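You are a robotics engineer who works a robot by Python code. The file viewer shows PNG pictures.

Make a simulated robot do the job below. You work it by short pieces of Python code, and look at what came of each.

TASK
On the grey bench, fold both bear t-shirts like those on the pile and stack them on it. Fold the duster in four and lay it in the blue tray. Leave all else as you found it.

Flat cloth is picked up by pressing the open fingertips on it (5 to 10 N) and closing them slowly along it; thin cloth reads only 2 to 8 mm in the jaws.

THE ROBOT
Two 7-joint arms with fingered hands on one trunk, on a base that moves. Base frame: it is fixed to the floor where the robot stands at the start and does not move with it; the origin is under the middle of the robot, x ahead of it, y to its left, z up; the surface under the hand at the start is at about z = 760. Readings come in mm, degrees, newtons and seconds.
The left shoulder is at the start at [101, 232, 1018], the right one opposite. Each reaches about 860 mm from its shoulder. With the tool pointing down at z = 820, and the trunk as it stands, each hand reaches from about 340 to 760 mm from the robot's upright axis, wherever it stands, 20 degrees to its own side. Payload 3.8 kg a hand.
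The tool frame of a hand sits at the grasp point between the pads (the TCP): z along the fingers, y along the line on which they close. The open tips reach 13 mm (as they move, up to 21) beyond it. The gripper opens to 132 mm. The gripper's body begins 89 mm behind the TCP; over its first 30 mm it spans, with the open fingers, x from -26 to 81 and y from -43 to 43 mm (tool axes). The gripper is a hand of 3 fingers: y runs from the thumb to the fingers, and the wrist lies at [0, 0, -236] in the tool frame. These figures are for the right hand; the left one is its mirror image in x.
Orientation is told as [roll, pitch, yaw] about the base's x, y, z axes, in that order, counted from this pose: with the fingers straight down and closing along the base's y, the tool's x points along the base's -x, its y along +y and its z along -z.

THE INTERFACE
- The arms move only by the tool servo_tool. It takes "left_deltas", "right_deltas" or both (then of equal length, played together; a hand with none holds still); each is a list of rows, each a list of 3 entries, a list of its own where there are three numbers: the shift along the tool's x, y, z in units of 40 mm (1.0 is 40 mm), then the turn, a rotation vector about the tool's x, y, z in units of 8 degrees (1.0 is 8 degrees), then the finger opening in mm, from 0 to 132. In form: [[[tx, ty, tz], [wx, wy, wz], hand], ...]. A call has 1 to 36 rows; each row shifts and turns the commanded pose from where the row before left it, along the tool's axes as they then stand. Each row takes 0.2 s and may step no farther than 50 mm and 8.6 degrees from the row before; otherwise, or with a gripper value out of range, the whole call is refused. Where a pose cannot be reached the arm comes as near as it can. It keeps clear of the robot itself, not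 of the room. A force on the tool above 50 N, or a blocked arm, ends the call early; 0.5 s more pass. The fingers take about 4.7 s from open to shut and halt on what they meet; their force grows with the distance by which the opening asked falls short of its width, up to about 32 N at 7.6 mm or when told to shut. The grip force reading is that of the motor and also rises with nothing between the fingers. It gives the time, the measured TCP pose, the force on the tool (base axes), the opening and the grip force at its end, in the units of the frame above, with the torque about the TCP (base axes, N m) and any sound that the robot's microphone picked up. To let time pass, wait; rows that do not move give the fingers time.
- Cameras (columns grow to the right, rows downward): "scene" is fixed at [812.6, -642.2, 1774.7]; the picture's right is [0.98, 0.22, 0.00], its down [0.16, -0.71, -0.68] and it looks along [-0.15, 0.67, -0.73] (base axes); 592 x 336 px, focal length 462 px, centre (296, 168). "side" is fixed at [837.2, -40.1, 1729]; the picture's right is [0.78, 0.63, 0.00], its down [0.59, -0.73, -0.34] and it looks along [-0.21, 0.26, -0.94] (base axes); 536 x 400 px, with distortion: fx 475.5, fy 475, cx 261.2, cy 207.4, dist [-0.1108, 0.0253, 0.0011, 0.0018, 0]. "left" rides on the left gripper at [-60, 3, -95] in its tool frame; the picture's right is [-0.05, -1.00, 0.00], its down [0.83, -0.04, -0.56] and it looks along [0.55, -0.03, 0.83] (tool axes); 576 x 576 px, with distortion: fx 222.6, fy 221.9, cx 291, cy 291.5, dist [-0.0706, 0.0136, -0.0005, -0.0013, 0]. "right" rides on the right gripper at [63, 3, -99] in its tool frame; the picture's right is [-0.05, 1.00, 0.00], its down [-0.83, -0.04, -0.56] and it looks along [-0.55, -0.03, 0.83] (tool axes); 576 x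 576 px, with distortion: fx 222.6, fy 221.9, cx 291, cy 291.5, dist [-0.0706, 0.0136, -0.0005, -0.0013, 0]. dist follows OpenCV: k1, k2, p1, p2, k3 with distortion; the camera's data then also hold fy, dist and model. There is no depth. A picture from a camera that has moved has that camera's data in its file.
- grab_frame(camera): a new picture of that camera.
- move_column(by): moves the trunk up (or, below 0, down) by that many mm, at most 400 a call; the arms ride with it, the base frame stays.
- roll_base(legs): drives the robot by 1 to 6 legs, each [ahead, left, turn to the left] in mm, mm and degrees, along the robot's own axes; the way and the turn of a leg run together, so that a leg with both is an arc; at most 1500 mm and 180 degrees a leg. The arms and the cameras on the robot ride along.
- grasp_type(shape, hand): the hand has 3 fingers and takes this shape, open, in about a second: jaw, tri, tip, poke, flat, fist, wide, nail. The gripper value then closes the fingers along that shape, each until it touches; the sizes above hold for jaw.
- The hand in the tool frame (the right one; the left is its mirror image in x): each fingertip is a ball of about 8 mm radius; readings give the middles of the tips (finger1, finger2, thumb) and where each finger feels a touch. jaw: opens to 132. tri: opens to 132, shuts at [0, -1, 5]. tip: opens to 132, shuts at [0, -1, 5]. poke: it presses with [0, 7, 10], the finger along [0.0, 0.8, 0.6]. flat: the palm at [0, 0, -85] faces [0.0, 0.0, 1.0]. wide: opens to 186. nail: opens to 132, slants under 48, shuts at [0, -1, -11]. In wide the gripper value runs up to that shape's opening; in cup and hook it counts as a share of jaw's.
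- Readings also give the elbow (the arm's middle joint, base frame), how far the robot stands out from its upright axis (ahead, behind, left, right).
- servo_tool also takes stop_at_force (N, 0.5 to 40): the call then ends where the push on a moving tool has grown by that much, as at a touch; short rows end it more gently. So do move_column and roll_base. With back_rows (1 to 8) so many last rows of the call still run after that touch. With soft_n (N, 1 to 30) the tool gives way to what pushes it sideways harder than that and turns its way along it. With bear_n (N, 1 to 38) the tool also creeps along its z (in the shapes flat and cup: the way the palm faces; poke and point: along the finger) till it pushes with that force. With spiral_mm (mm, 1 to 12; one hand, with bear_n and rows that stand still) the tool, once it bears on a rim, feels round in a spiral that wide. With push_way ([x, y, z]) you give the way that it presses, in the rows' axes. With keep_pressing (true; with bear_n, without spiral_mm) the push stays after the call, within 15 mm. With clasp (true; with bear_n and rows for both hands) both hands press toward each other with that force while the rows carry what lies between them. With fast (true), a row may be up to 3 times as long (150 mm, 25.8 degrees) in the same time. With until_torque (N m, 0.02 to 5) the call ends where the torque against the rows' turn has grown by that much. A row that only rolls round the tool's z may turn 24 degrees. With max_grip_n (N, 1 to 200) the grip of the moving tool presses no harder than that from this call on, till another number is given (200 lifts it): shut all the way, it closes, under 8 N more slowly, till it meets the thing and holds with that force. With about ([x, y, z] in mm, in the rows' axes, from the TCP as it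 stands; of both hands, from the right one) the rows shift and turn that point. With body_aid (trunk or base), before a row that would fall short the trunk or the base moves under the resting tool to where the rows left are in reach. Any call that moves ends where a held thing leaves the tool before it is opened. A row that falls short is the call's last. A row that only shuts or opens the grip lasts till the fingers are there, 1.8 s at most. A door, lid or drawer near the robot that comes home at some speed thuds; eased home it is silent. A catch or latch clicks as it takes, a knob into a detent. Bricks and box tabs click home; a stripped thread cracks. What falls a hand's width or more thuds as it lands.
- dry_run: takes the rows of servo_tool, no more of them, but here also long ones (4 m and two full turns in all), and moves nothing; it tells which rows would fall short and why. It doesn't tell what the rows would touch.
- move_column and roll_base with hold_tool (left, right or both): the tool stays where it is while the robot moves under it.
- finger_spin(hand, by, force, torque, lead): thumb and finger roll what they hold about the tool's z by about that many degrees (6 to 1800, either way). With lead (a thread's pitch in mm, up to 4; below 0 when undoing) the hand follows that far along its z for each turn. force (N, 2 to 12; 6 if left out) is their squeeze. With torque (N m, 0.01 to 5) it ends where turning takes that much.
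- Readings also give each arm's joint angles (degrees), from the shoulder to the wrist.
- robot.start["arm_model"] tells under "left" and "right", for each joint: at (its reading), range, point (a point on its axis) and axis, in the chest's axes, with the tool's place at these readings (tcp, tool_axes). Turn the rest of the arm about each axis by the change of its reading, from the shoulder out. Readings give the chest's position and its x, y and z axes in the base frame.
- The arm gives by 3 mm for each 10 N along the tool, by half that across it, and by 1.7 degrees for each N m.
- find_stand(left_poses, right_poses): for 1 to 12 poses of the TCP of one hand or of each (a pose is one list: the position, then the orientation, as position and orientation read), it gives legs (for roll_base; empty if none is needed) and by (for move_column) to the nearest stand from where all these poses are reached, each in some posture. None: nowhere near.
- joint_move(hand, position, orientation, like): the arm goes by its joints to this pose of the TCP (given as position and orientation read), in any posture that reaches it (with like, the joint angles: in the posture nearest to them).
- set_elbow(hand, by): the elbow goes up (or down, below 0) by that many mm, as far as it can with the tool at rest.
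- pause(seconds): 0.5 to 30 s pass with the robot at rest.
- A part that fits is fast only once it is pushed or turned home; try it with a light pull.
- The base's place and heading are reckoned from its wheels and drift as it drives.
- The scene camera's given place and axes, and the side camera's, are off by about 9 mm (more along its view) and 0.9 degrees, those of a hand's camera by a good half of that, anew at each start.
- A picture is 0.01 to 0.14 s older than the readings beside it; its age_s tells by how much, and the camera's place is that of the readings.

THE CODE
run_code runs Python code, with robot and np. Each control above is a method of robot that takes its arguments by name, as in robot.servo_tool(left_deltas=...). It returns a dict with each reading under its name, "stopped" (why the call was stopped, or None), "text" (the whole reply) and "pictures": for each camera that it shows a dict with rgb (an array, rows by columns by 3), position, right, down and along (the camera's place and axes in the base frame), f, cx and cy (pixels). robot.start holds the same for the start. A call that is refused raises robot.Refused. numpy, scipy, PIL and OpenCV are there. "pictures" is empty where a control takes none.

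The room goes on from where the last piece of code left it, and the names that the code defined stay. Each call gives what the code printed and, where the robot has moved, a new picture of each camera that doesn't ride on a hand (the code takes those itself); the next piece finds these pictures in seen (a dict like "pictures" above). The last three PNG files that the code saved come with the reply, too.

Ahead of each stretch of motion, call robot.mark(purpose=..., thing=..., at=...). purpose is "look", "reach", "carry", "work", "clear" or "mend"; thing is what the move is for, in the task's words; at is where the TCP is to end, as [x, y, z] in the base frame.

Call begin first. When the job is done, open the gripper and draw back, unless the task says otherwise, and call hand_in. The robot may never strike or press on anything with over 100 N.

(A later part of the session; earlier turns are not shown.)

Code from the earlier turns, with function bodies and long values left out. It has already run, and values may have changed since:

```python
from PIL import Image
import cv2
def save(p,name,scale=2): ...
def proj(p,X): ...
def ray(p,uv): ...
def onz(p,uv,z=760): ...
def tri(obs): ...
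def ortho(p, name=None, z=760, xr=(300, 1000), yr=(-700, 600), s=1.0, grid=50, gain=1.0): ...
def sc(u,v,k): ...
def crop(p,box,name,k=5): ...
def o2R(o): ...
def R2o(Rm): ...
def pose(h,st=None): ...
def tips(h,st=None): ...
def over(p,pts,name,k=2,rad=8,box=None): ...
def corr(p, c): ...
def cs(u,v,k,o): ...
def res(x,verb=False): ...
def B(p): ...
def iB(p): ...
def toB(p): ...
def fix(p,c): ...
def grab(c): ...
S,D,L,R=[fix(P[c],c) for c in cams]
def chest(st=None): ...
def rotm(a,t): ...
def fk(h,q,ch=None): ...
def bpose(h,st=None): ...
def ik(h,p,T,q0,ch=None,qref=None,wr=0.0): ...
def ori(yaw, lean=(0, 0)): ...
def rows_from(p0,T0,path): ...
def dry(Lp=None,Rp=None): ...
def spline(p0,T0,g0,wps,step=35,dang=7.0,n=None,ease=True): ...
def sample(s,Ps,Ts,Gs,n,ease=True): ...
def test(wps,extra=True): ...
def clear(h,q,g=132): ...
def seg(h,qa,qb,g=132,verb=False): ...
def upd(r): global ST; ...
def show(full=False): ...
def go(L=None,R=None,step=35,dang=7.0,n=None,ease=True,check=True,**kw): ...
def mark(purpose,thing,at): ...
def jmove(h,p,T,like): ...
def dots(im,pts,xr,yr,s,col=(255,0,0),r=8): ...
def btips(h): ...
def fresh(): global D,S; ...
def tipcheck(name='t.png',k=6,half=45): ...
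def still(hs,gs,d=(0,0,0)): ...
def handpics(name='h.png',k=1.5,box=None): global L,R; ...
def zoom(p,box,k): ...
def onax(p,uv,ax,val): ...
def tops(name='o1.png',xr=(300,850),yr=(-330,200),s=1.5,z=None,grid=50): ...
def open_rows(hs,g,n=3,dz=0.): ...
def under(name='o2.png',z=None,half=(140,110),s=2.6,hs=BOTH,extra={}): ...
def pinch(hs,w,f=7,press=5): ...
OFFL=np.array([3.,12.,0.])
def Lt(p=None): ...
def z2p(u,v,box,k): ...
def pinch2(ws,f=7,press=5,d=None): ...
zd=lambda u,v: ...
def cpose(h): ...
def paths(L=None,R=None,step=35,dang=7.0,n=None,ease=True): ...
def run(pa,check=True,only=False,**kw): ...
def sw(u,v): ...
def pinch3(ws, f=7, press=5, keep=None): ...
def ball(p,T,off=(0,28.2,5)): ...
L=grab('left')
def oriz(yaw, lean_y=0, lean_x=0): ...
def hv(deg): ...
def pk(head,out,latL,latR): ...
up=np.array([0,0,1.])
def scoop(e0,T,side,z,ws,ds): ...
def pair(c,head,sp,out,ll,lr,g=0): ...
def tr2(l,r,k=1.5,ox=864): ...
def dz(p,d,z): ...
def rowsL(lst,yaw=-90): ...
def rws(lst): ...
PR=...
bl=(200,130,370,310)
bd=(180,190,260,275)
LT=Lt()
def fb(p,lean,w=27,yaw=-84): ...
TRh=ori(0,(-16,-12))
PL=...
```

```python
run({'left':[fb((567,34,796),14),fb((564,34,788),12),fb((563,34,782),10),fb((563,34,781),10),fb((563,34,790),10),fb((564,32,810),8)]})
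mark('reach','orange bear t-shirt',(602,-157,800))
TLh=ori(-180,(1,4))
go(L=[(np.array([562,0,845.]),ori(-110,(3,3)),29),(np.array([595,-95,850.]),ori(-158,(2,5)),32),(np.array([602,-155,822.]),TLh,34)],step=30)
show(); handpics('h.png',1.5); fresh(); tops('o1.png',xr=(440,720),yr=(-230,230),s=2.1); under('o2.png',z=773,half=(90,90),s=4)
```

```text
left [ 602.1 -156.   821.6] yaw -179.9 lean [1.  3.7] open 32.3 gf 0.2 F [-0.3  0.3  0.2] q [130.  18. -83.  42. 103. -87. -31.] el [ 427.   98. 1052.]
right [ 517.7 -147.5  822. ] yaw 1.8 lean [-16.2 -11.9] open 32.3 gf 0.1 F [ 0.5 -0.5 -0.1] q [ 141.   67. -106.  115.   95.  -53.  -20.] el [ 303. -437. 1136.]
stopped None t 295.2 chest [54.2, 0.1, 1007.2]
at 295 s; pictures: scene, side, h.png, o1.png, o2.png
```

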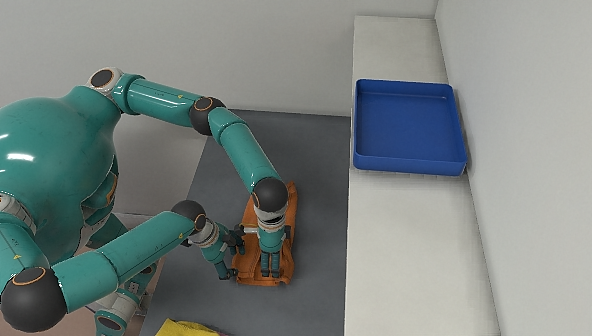

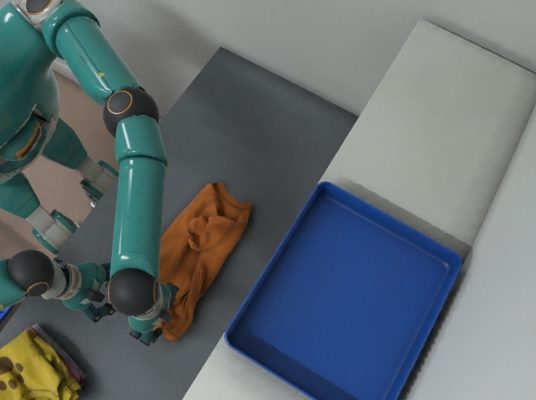

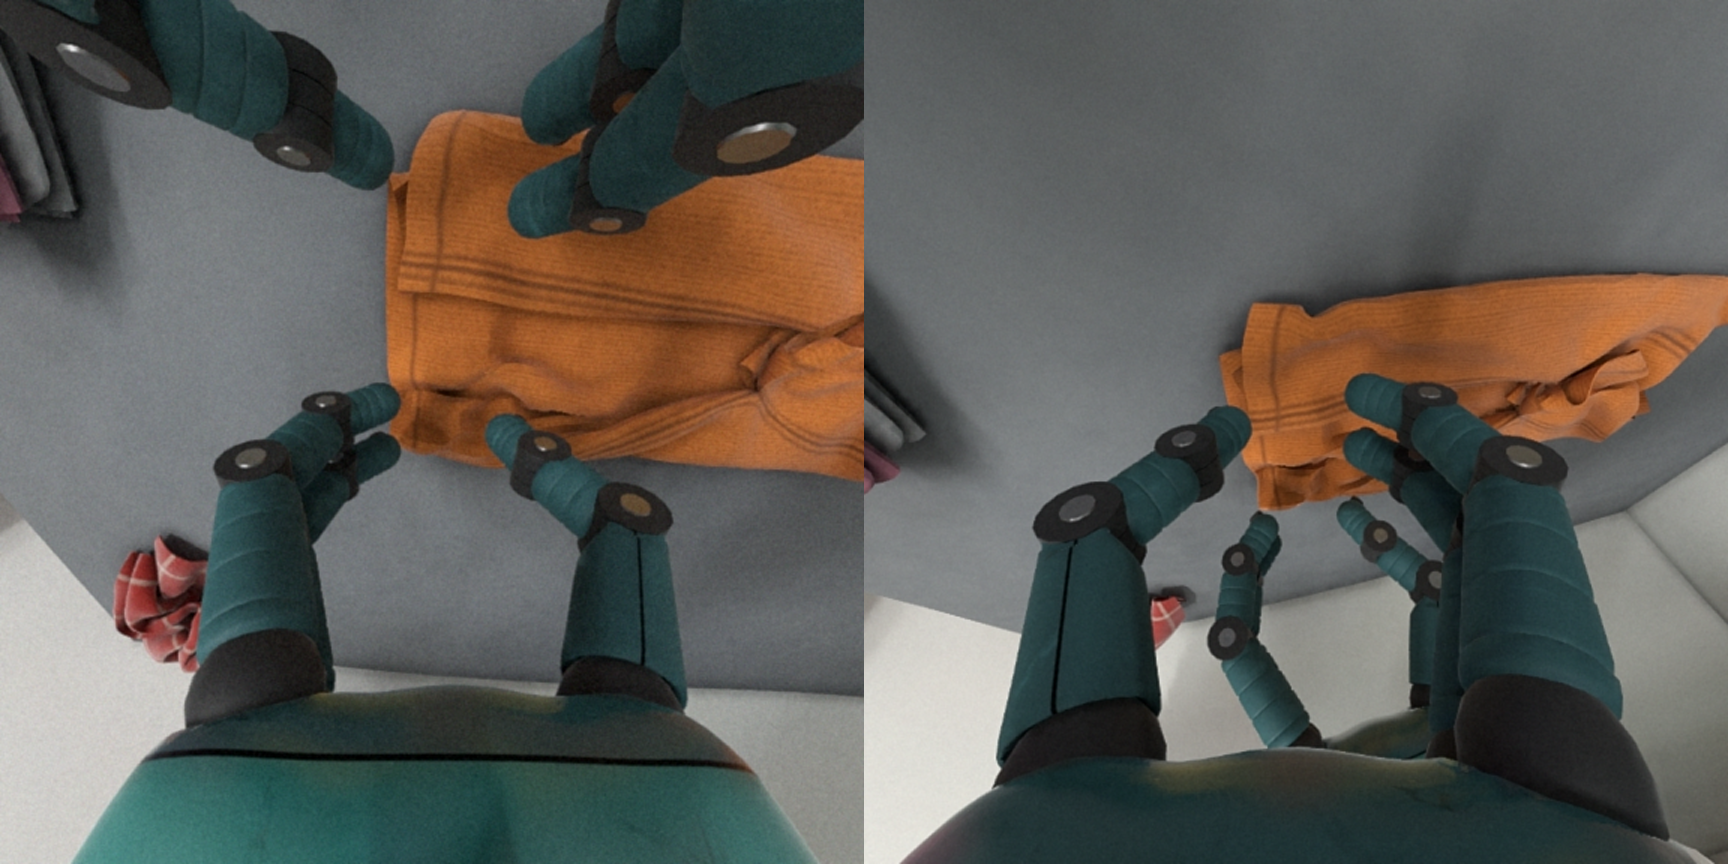

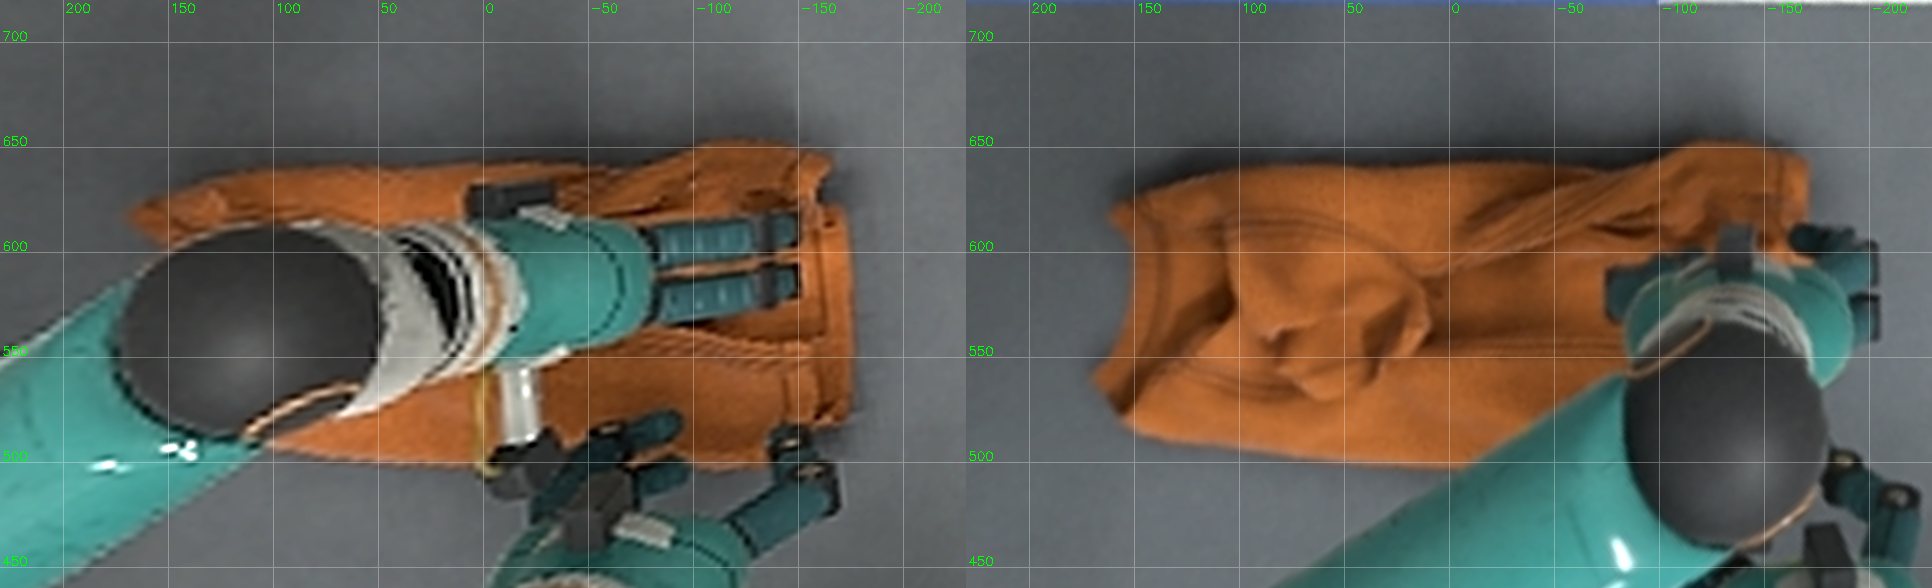

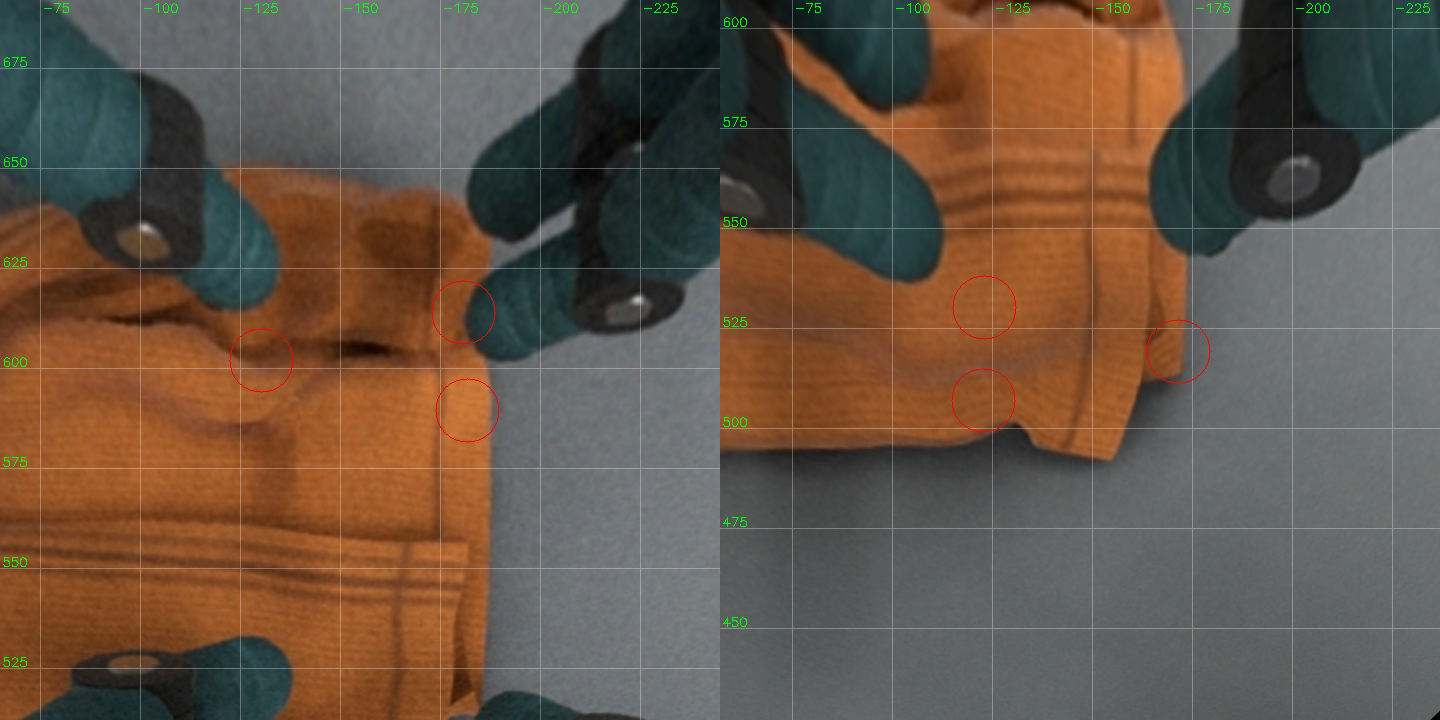

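```python
TLh=ori(-180,(0,4))
go(L=[(np.array([616,-156,808.]),TLh,34),(np.array([620,-156,790.]),TLh,34)],R=[(np.array([517.5,-147.5,807.]),TRh,34),(np.array([518,-147.5,790.]),TRh,34)],step=12)
pinch3({'left':34,'right':34},f=7,press=6,keep={'left':(0,0.7,0),'right':(0,0.7,0)})
show(); handpics('h.png',1.5); fresh(); tops('o1.png',xr=(440,720),yr=(-230,230),s=2.1)
```

```text
left [ 620.3 -149.9  774.6] yaw 180.0 lean [-0.3  4.7] open 9.8 gf 32.2 F [ 0.  -4.6  7.7] q [126.  18. -83.  40. 100. -83. -34.] el [ 430.  100. 1023.]
right [ 521.8 -134.4  775.7] yaw 1.7 lean [-15.8 -11.9] open 9.4 gf 31.7 F [-0.4 -3.4  5.4] q [ 136.   62. -108.  113.   89.  -49.  -16.] el [ 324. -422. 1116.]
stopped None t 299.6 chest [53.2, -0.5, 1007.8]
at 300 s; pictures: scene, side, h.png, o1.png
```

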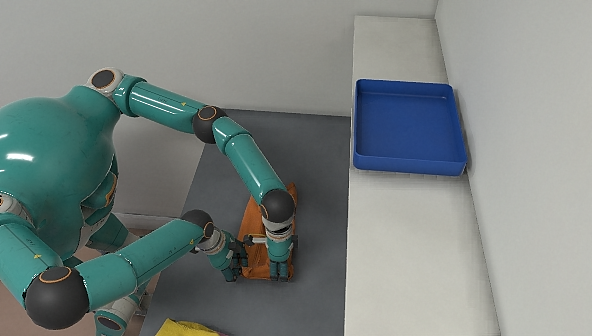

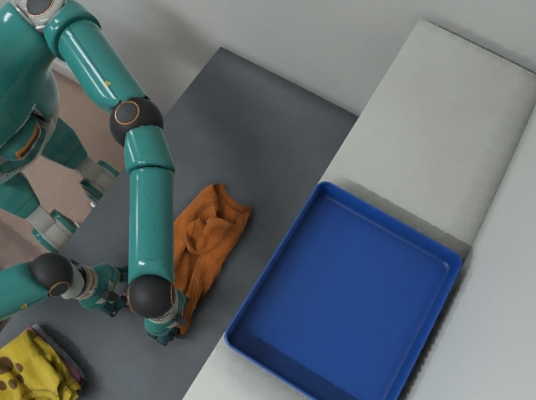

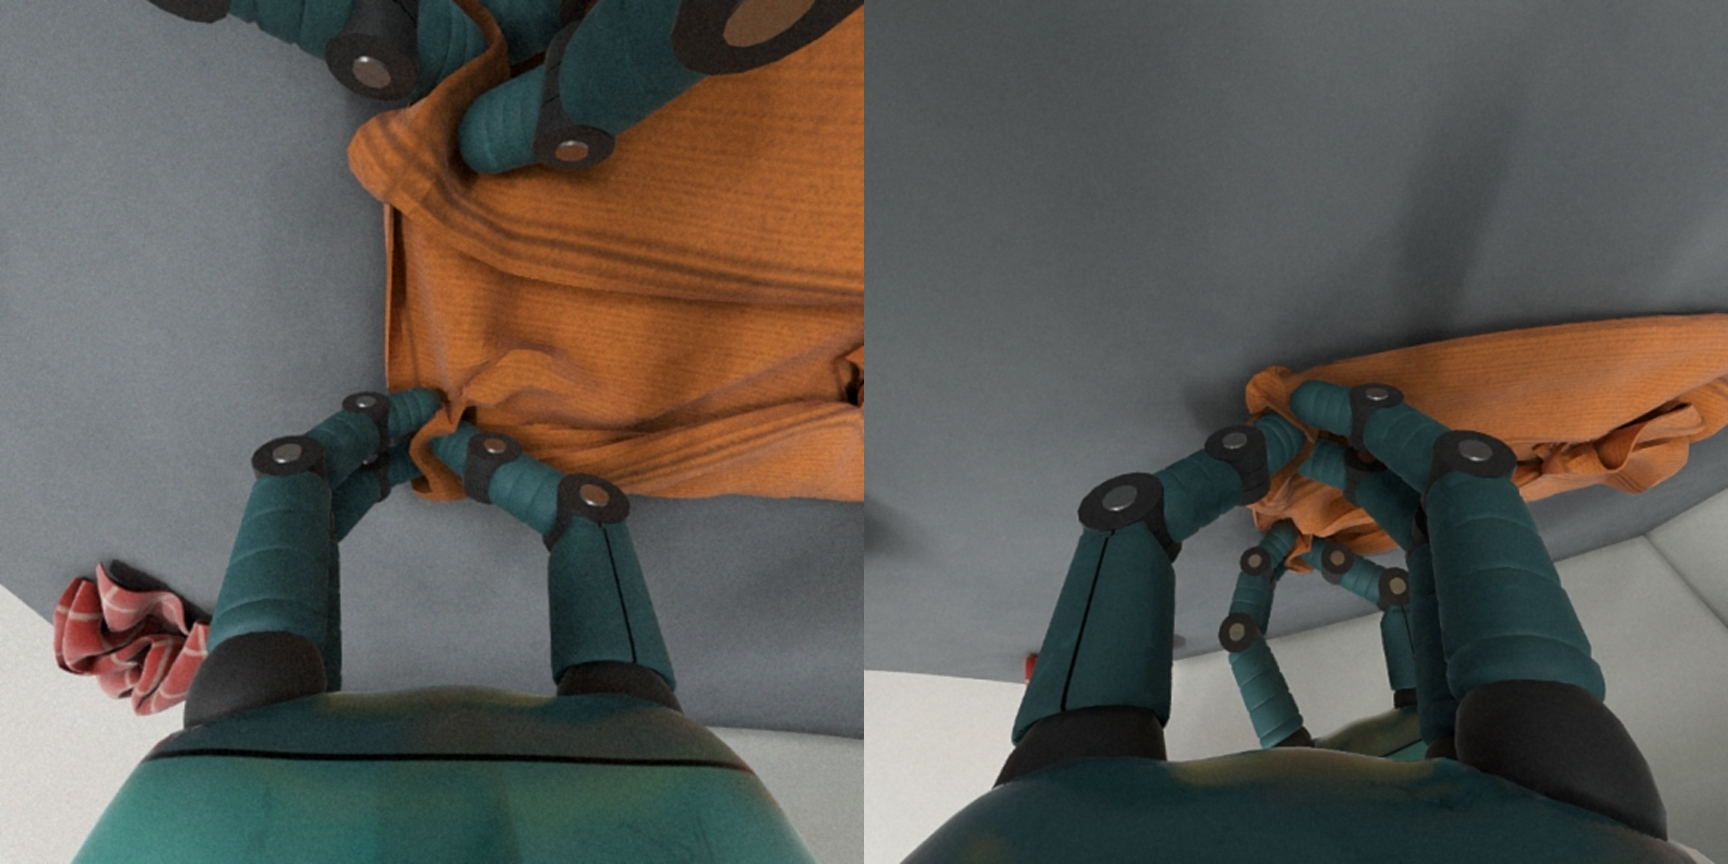

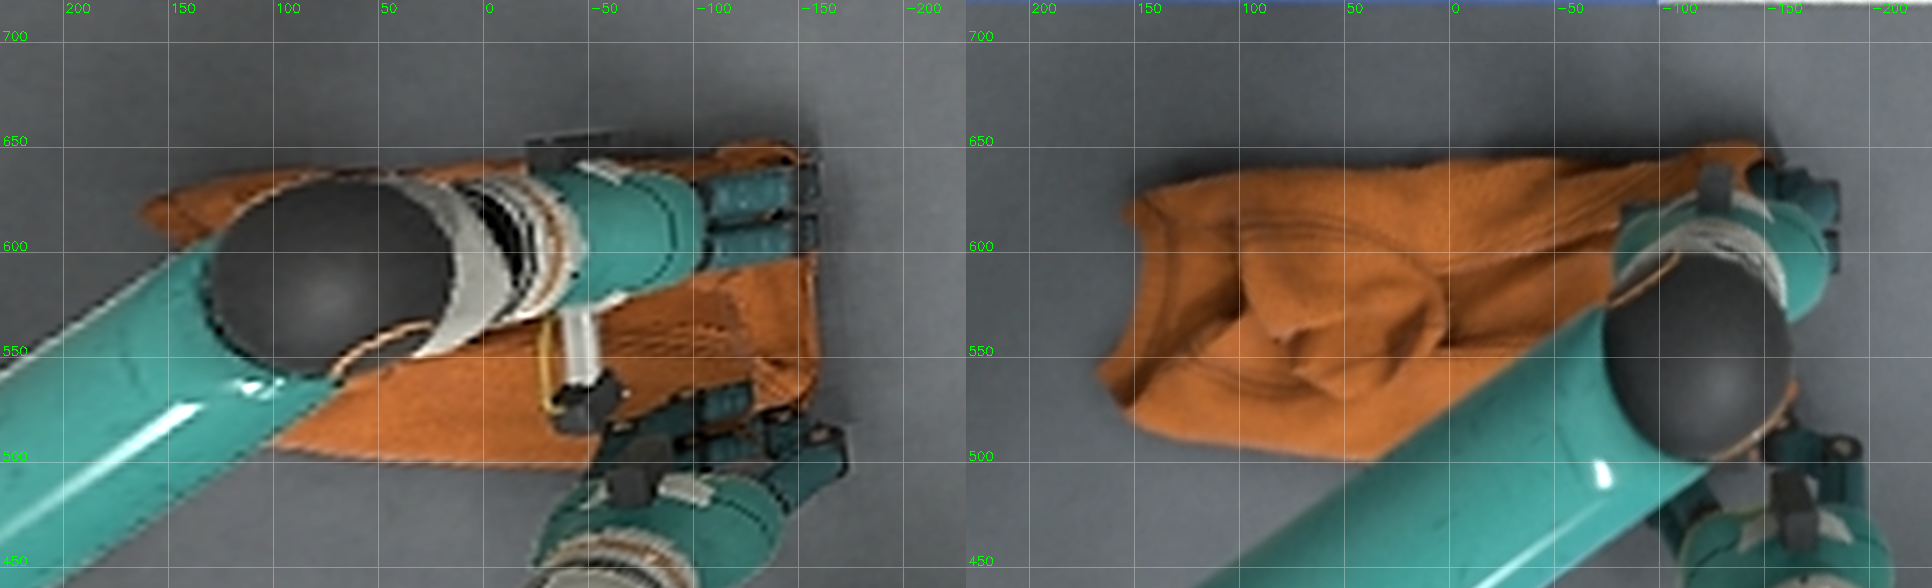

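```python
mark('work','orange bear t-shirt',(524,116,815))
WL=[(620,-140,812,4),(621,-100,866,4),(622,-45,897,5),(623,10,897,7),(624,62,872,10),(625,101,826,13)]
WR=[(521,-126,812,-10),(521,-86,866,-5),(522,-31,897,2),(523,24,897,8),(524,76,872,14),(525,115,826,20)]
go(L=[(np.array(x[:3],float),ori(-180,(1,x[3])),0) for x in WL],R=[(np.array(x[:3],float),ori(0,(-16,x[3])),0) for x in WR],step=22)
show(); handpics('h.png',1.5); fresh(); tops('o1.png',xr=(440,720),yr=(-130,230),s=2.6,z=785)
```

```text
left [626.4 102.  826.5] yaw -179.8 lean [ 1.3 12.2] open 7.9 gf 32.2 F [-0.2 -0.2  0.3] q [117.  65. -75.  81. 105. -83. -40.] el [ 418.  361. 1048.]
right [525.  115.2 825.1] yaw -3.0 lean [-15.3  19.6] open 4.4 gf 14.1 F [ 0.8 -0.2  0.2] q [ 148.   -3. -105.   50.  107.  -88.  -18.] el [ 333.  -69. 1099.]
stopped None t 304.1 chest [54.2, -0.1, 1007.7]
at 304 s; pictures: scene, side, h.png, o1.png
```

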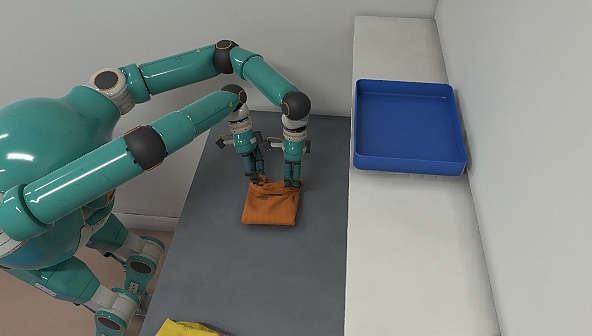

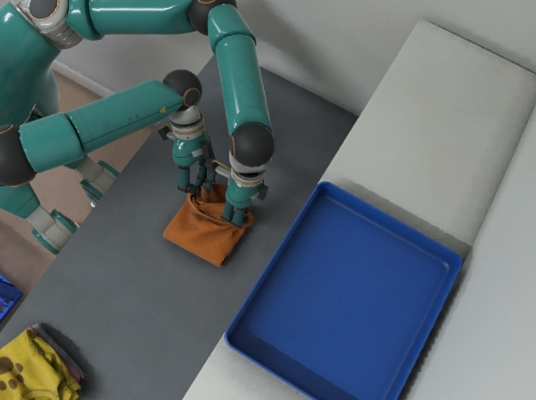

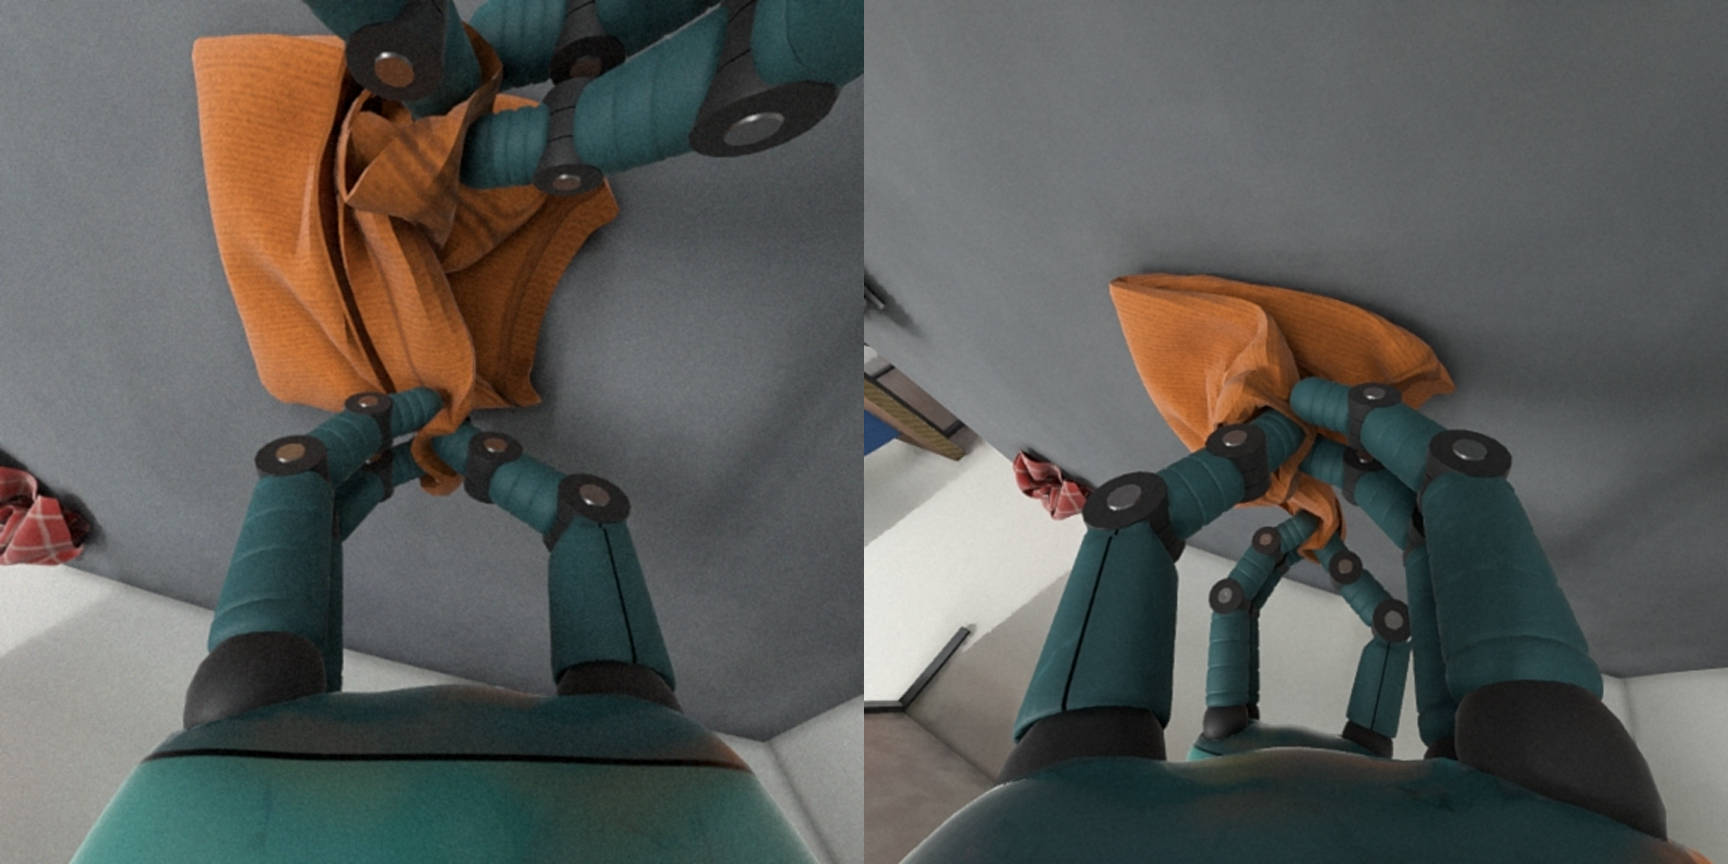

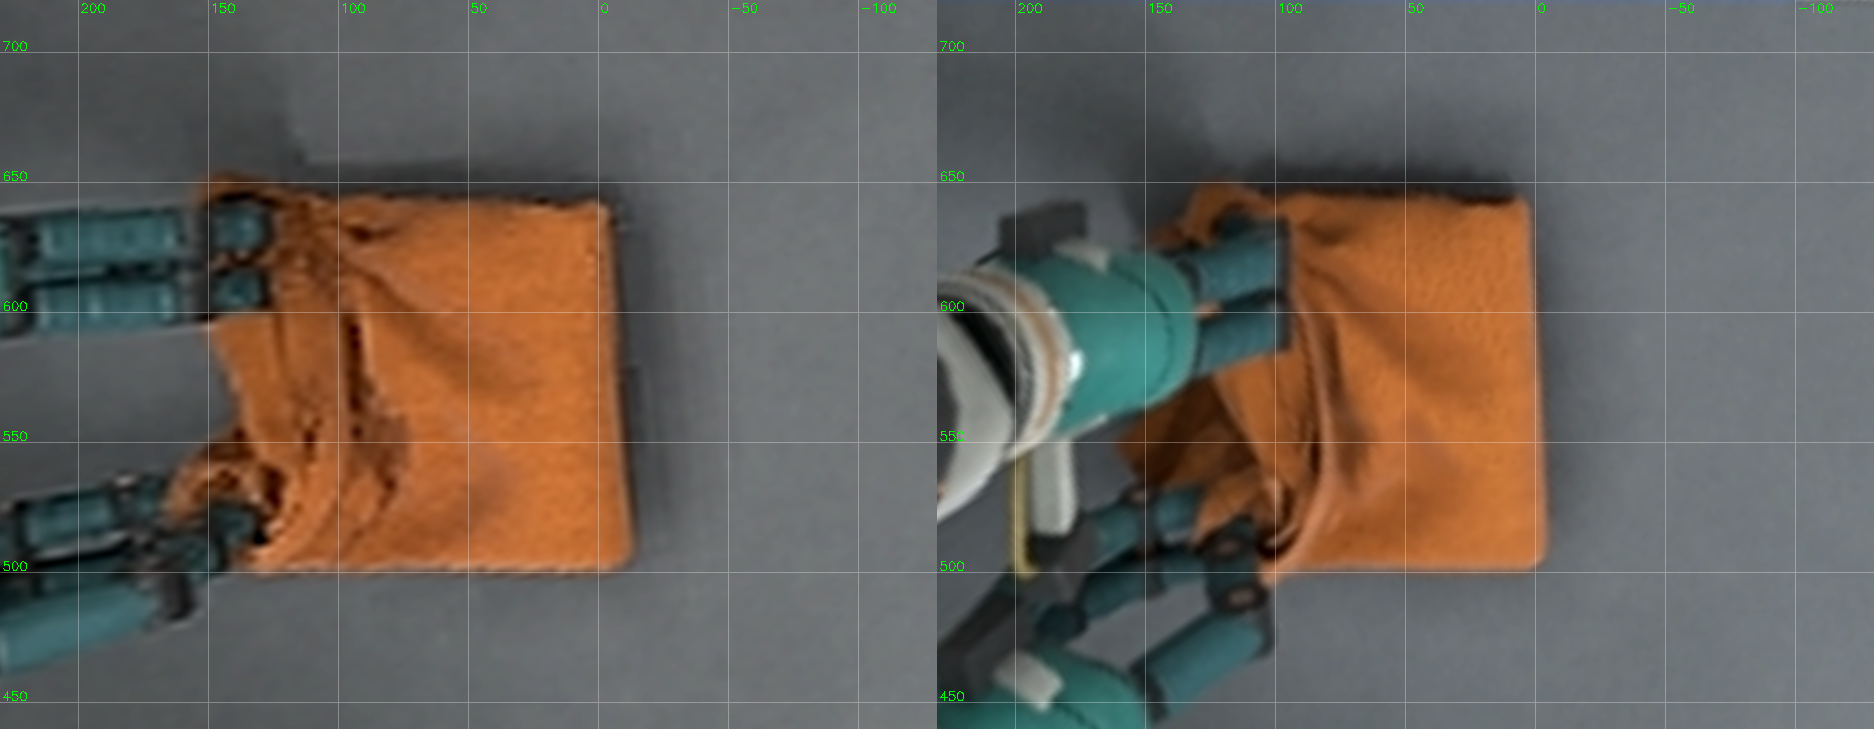

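```python
WL=[(625,106,817,14,0),(625,110,809,15,0),(625,112,804,16,0),(625,114,804,16,14),(625,118,804,14,20),(625,124,805,10,24),(625,130,808,6,26),(624,131,822,2,28),(623,120,842,-2,30),(622,100,852,-6,30)]
WR=[(525,119,816,22,0),(525,122,808,24,0),(525,124,803,25,0),(525,126,803,25,14),(525,130,803,21,20),(525,136,804,16,24),(525,142,807,11,26),(525,143,821,6,28),(525,132,841,0,30),(525,112,851,-5,30)]
run({'left':[(np.array(x[:3],float),ori(-180,(1,x[3])),x[4]) for x in WL],'right':[(np.array(x[:3],float),ori(0,(-16,x[3])),x[4]) for x in WR]})
show(); handpics('h.png',1.5); fresh(); tops('o1.png',xr=(440,720),yr=(-130,230),s=2.6,z=795)
```

```text
left [621.3 100.6 852.2] yaw -180.0 lean [ 0.9 -5.9] open 28.4 gf 0.1 F [-0.3  0.2  0.1] q [126.  56. -82.  77.  98. -96. -34.] el [ 435.  306. 1076.]
right [525.8 112.2 850.9] yaw 0.8 lean [-16.4  -5. ] open 28.8 gf 0.1 F [ 0.8 -0.5  0.2] q [ 149.   20. -100.   79.  104.  -65.   -9.] el [ 363. -183. 1148.]
stopped None t 306.8 chest [54.0, 0.2, 1007.8]
at 307 s; pictures: scene, side, h.png, o1.png
```

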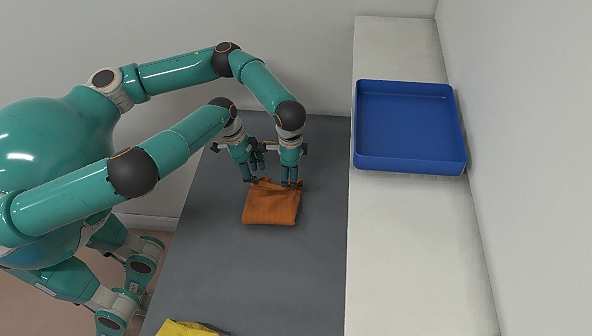

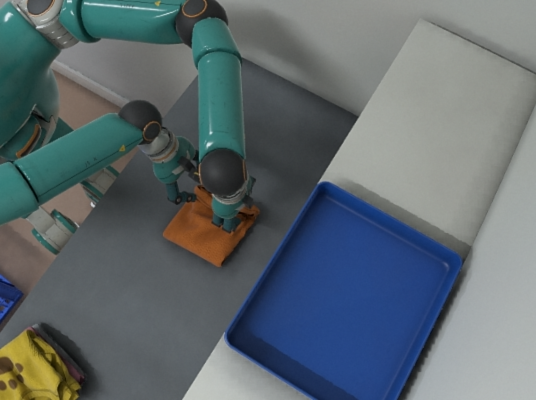

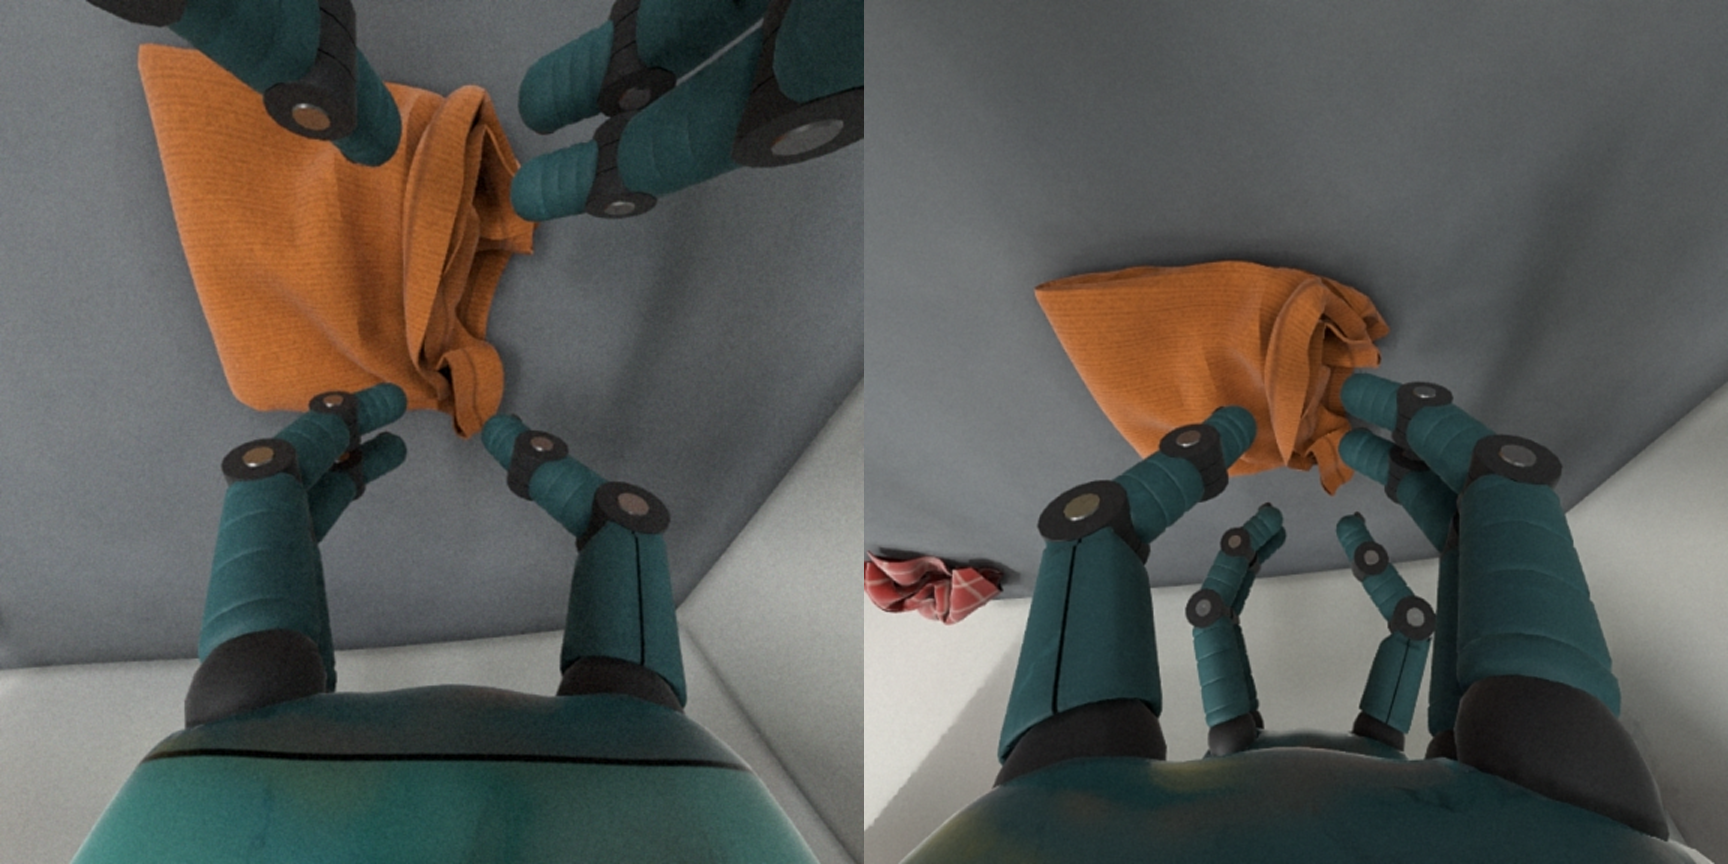

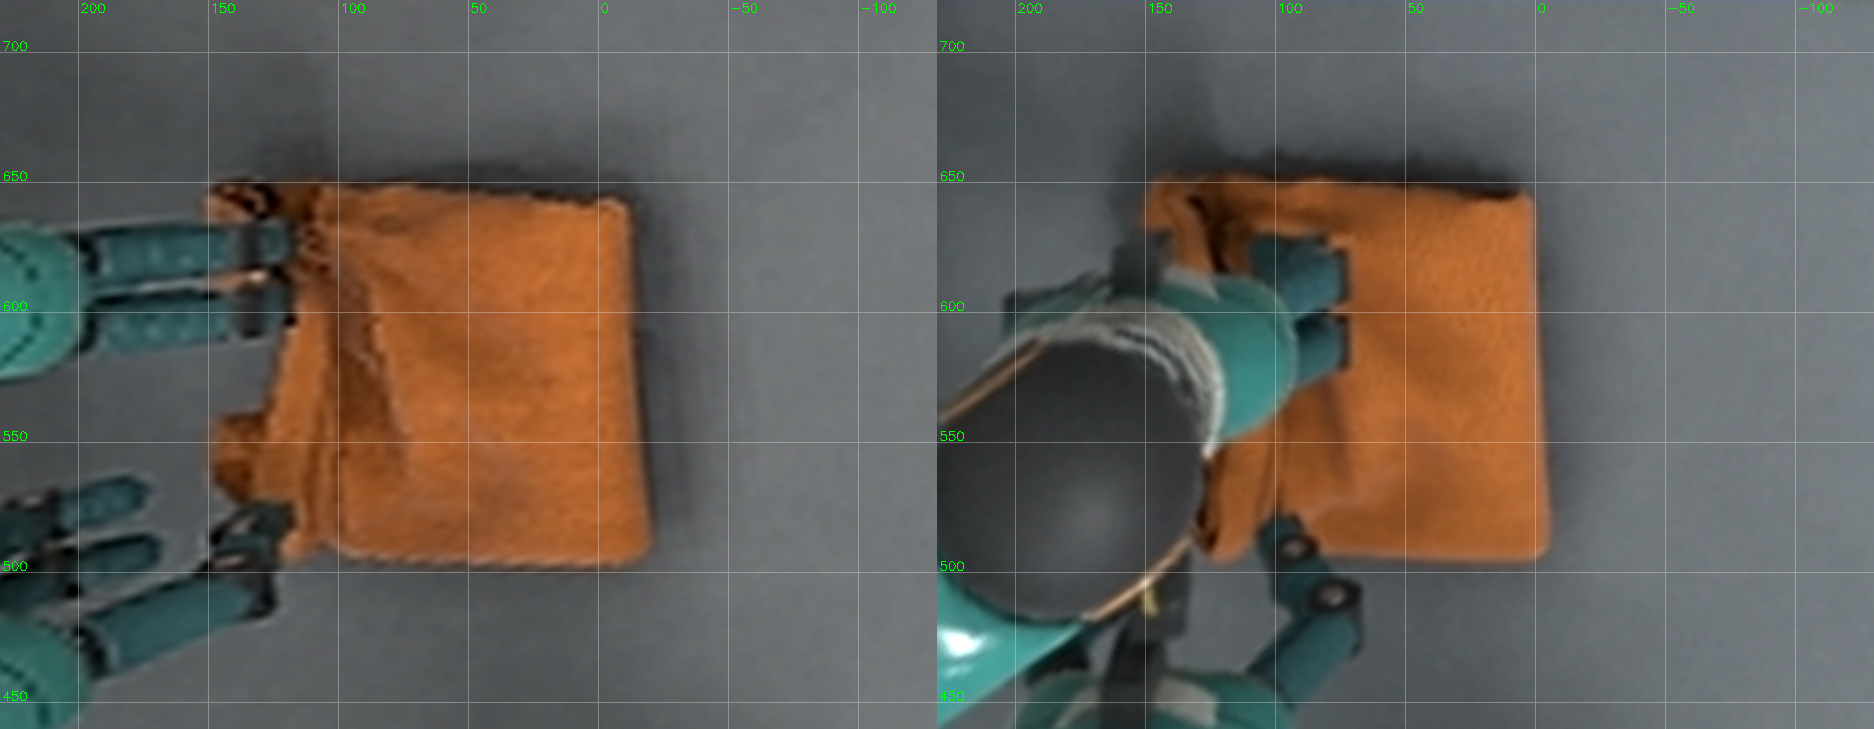

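```python
tops('o1.png',xr=(440,720),yr=(-130,230),s=2.6,z=770)
a=hv(92); e=hv(2)
TL,TR=pk(-88,-25,4,14)
eL=np.array([621,-1.,0])-np.array(OFFL); eR=np.array([519,-4.,0])
w=30
pL=ball(eL-a*10+[0,0,771.5],TL,(0,w/2+8,5)); pR=ball(eR-a*10+[0,0,770],TR,(0,-(w/2+9),4))
print(pL,pR)
mark('reach','orange bear t-shirt',pR)
go(L=[(np.array([619,40,848.]),ori(-179,(3,-17)),30),(pL+up*20,TL,30)],R=[(np.array([521,50,847.]),ori(1,(-15,-17)),30),(pR+up*20,TR,30)],step=25)
show(); handpics('h.png',1.5); fresh(); under('o2.png',z=770,half=(110,110),s=3.2)
print(btips('left'),btips('right'))
```

```text
[618.37721435  -4.24689933 785.73196611] [516.45912718   6.00652345 783.55106621]
left [618.3  -4.6 806.3] yaw -179.1 lean [  4.7 -24.8] open 28.4 gf 0.0 F [-0.1  0.3  0.4] q [ 128.   21.  -91.   40.   94. -108.  -37.] el [ 434.  115. 1039.]
right [516.3   4.8 803.9] yaw 5.3 lean [-12.7 -25.1] open 28.9 gf 0.0 F [ 0.7 -0.1  0.1] q [ 136.   49. -100.  106.   95.  -42.  -13.] el [ 360. -359. 1108.]
stopped None t 308.7 chest [54.1, 0.3, 1007.2]
[[606.36969599 -23.70402978 791.44927609]
 [630.31338014 -22.79253218 790.04600787]
 [617.90412589  19.12740258 812.14916326]] [[503.99073555  27.58883836 805.87833883]
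 [527.48485523  27.98760778 811.72533151]
 [519.38579034 -15.18147868 791.05058552]]
at 309 s; pictures: scene, side, o1.png, h.png, o2.png
```

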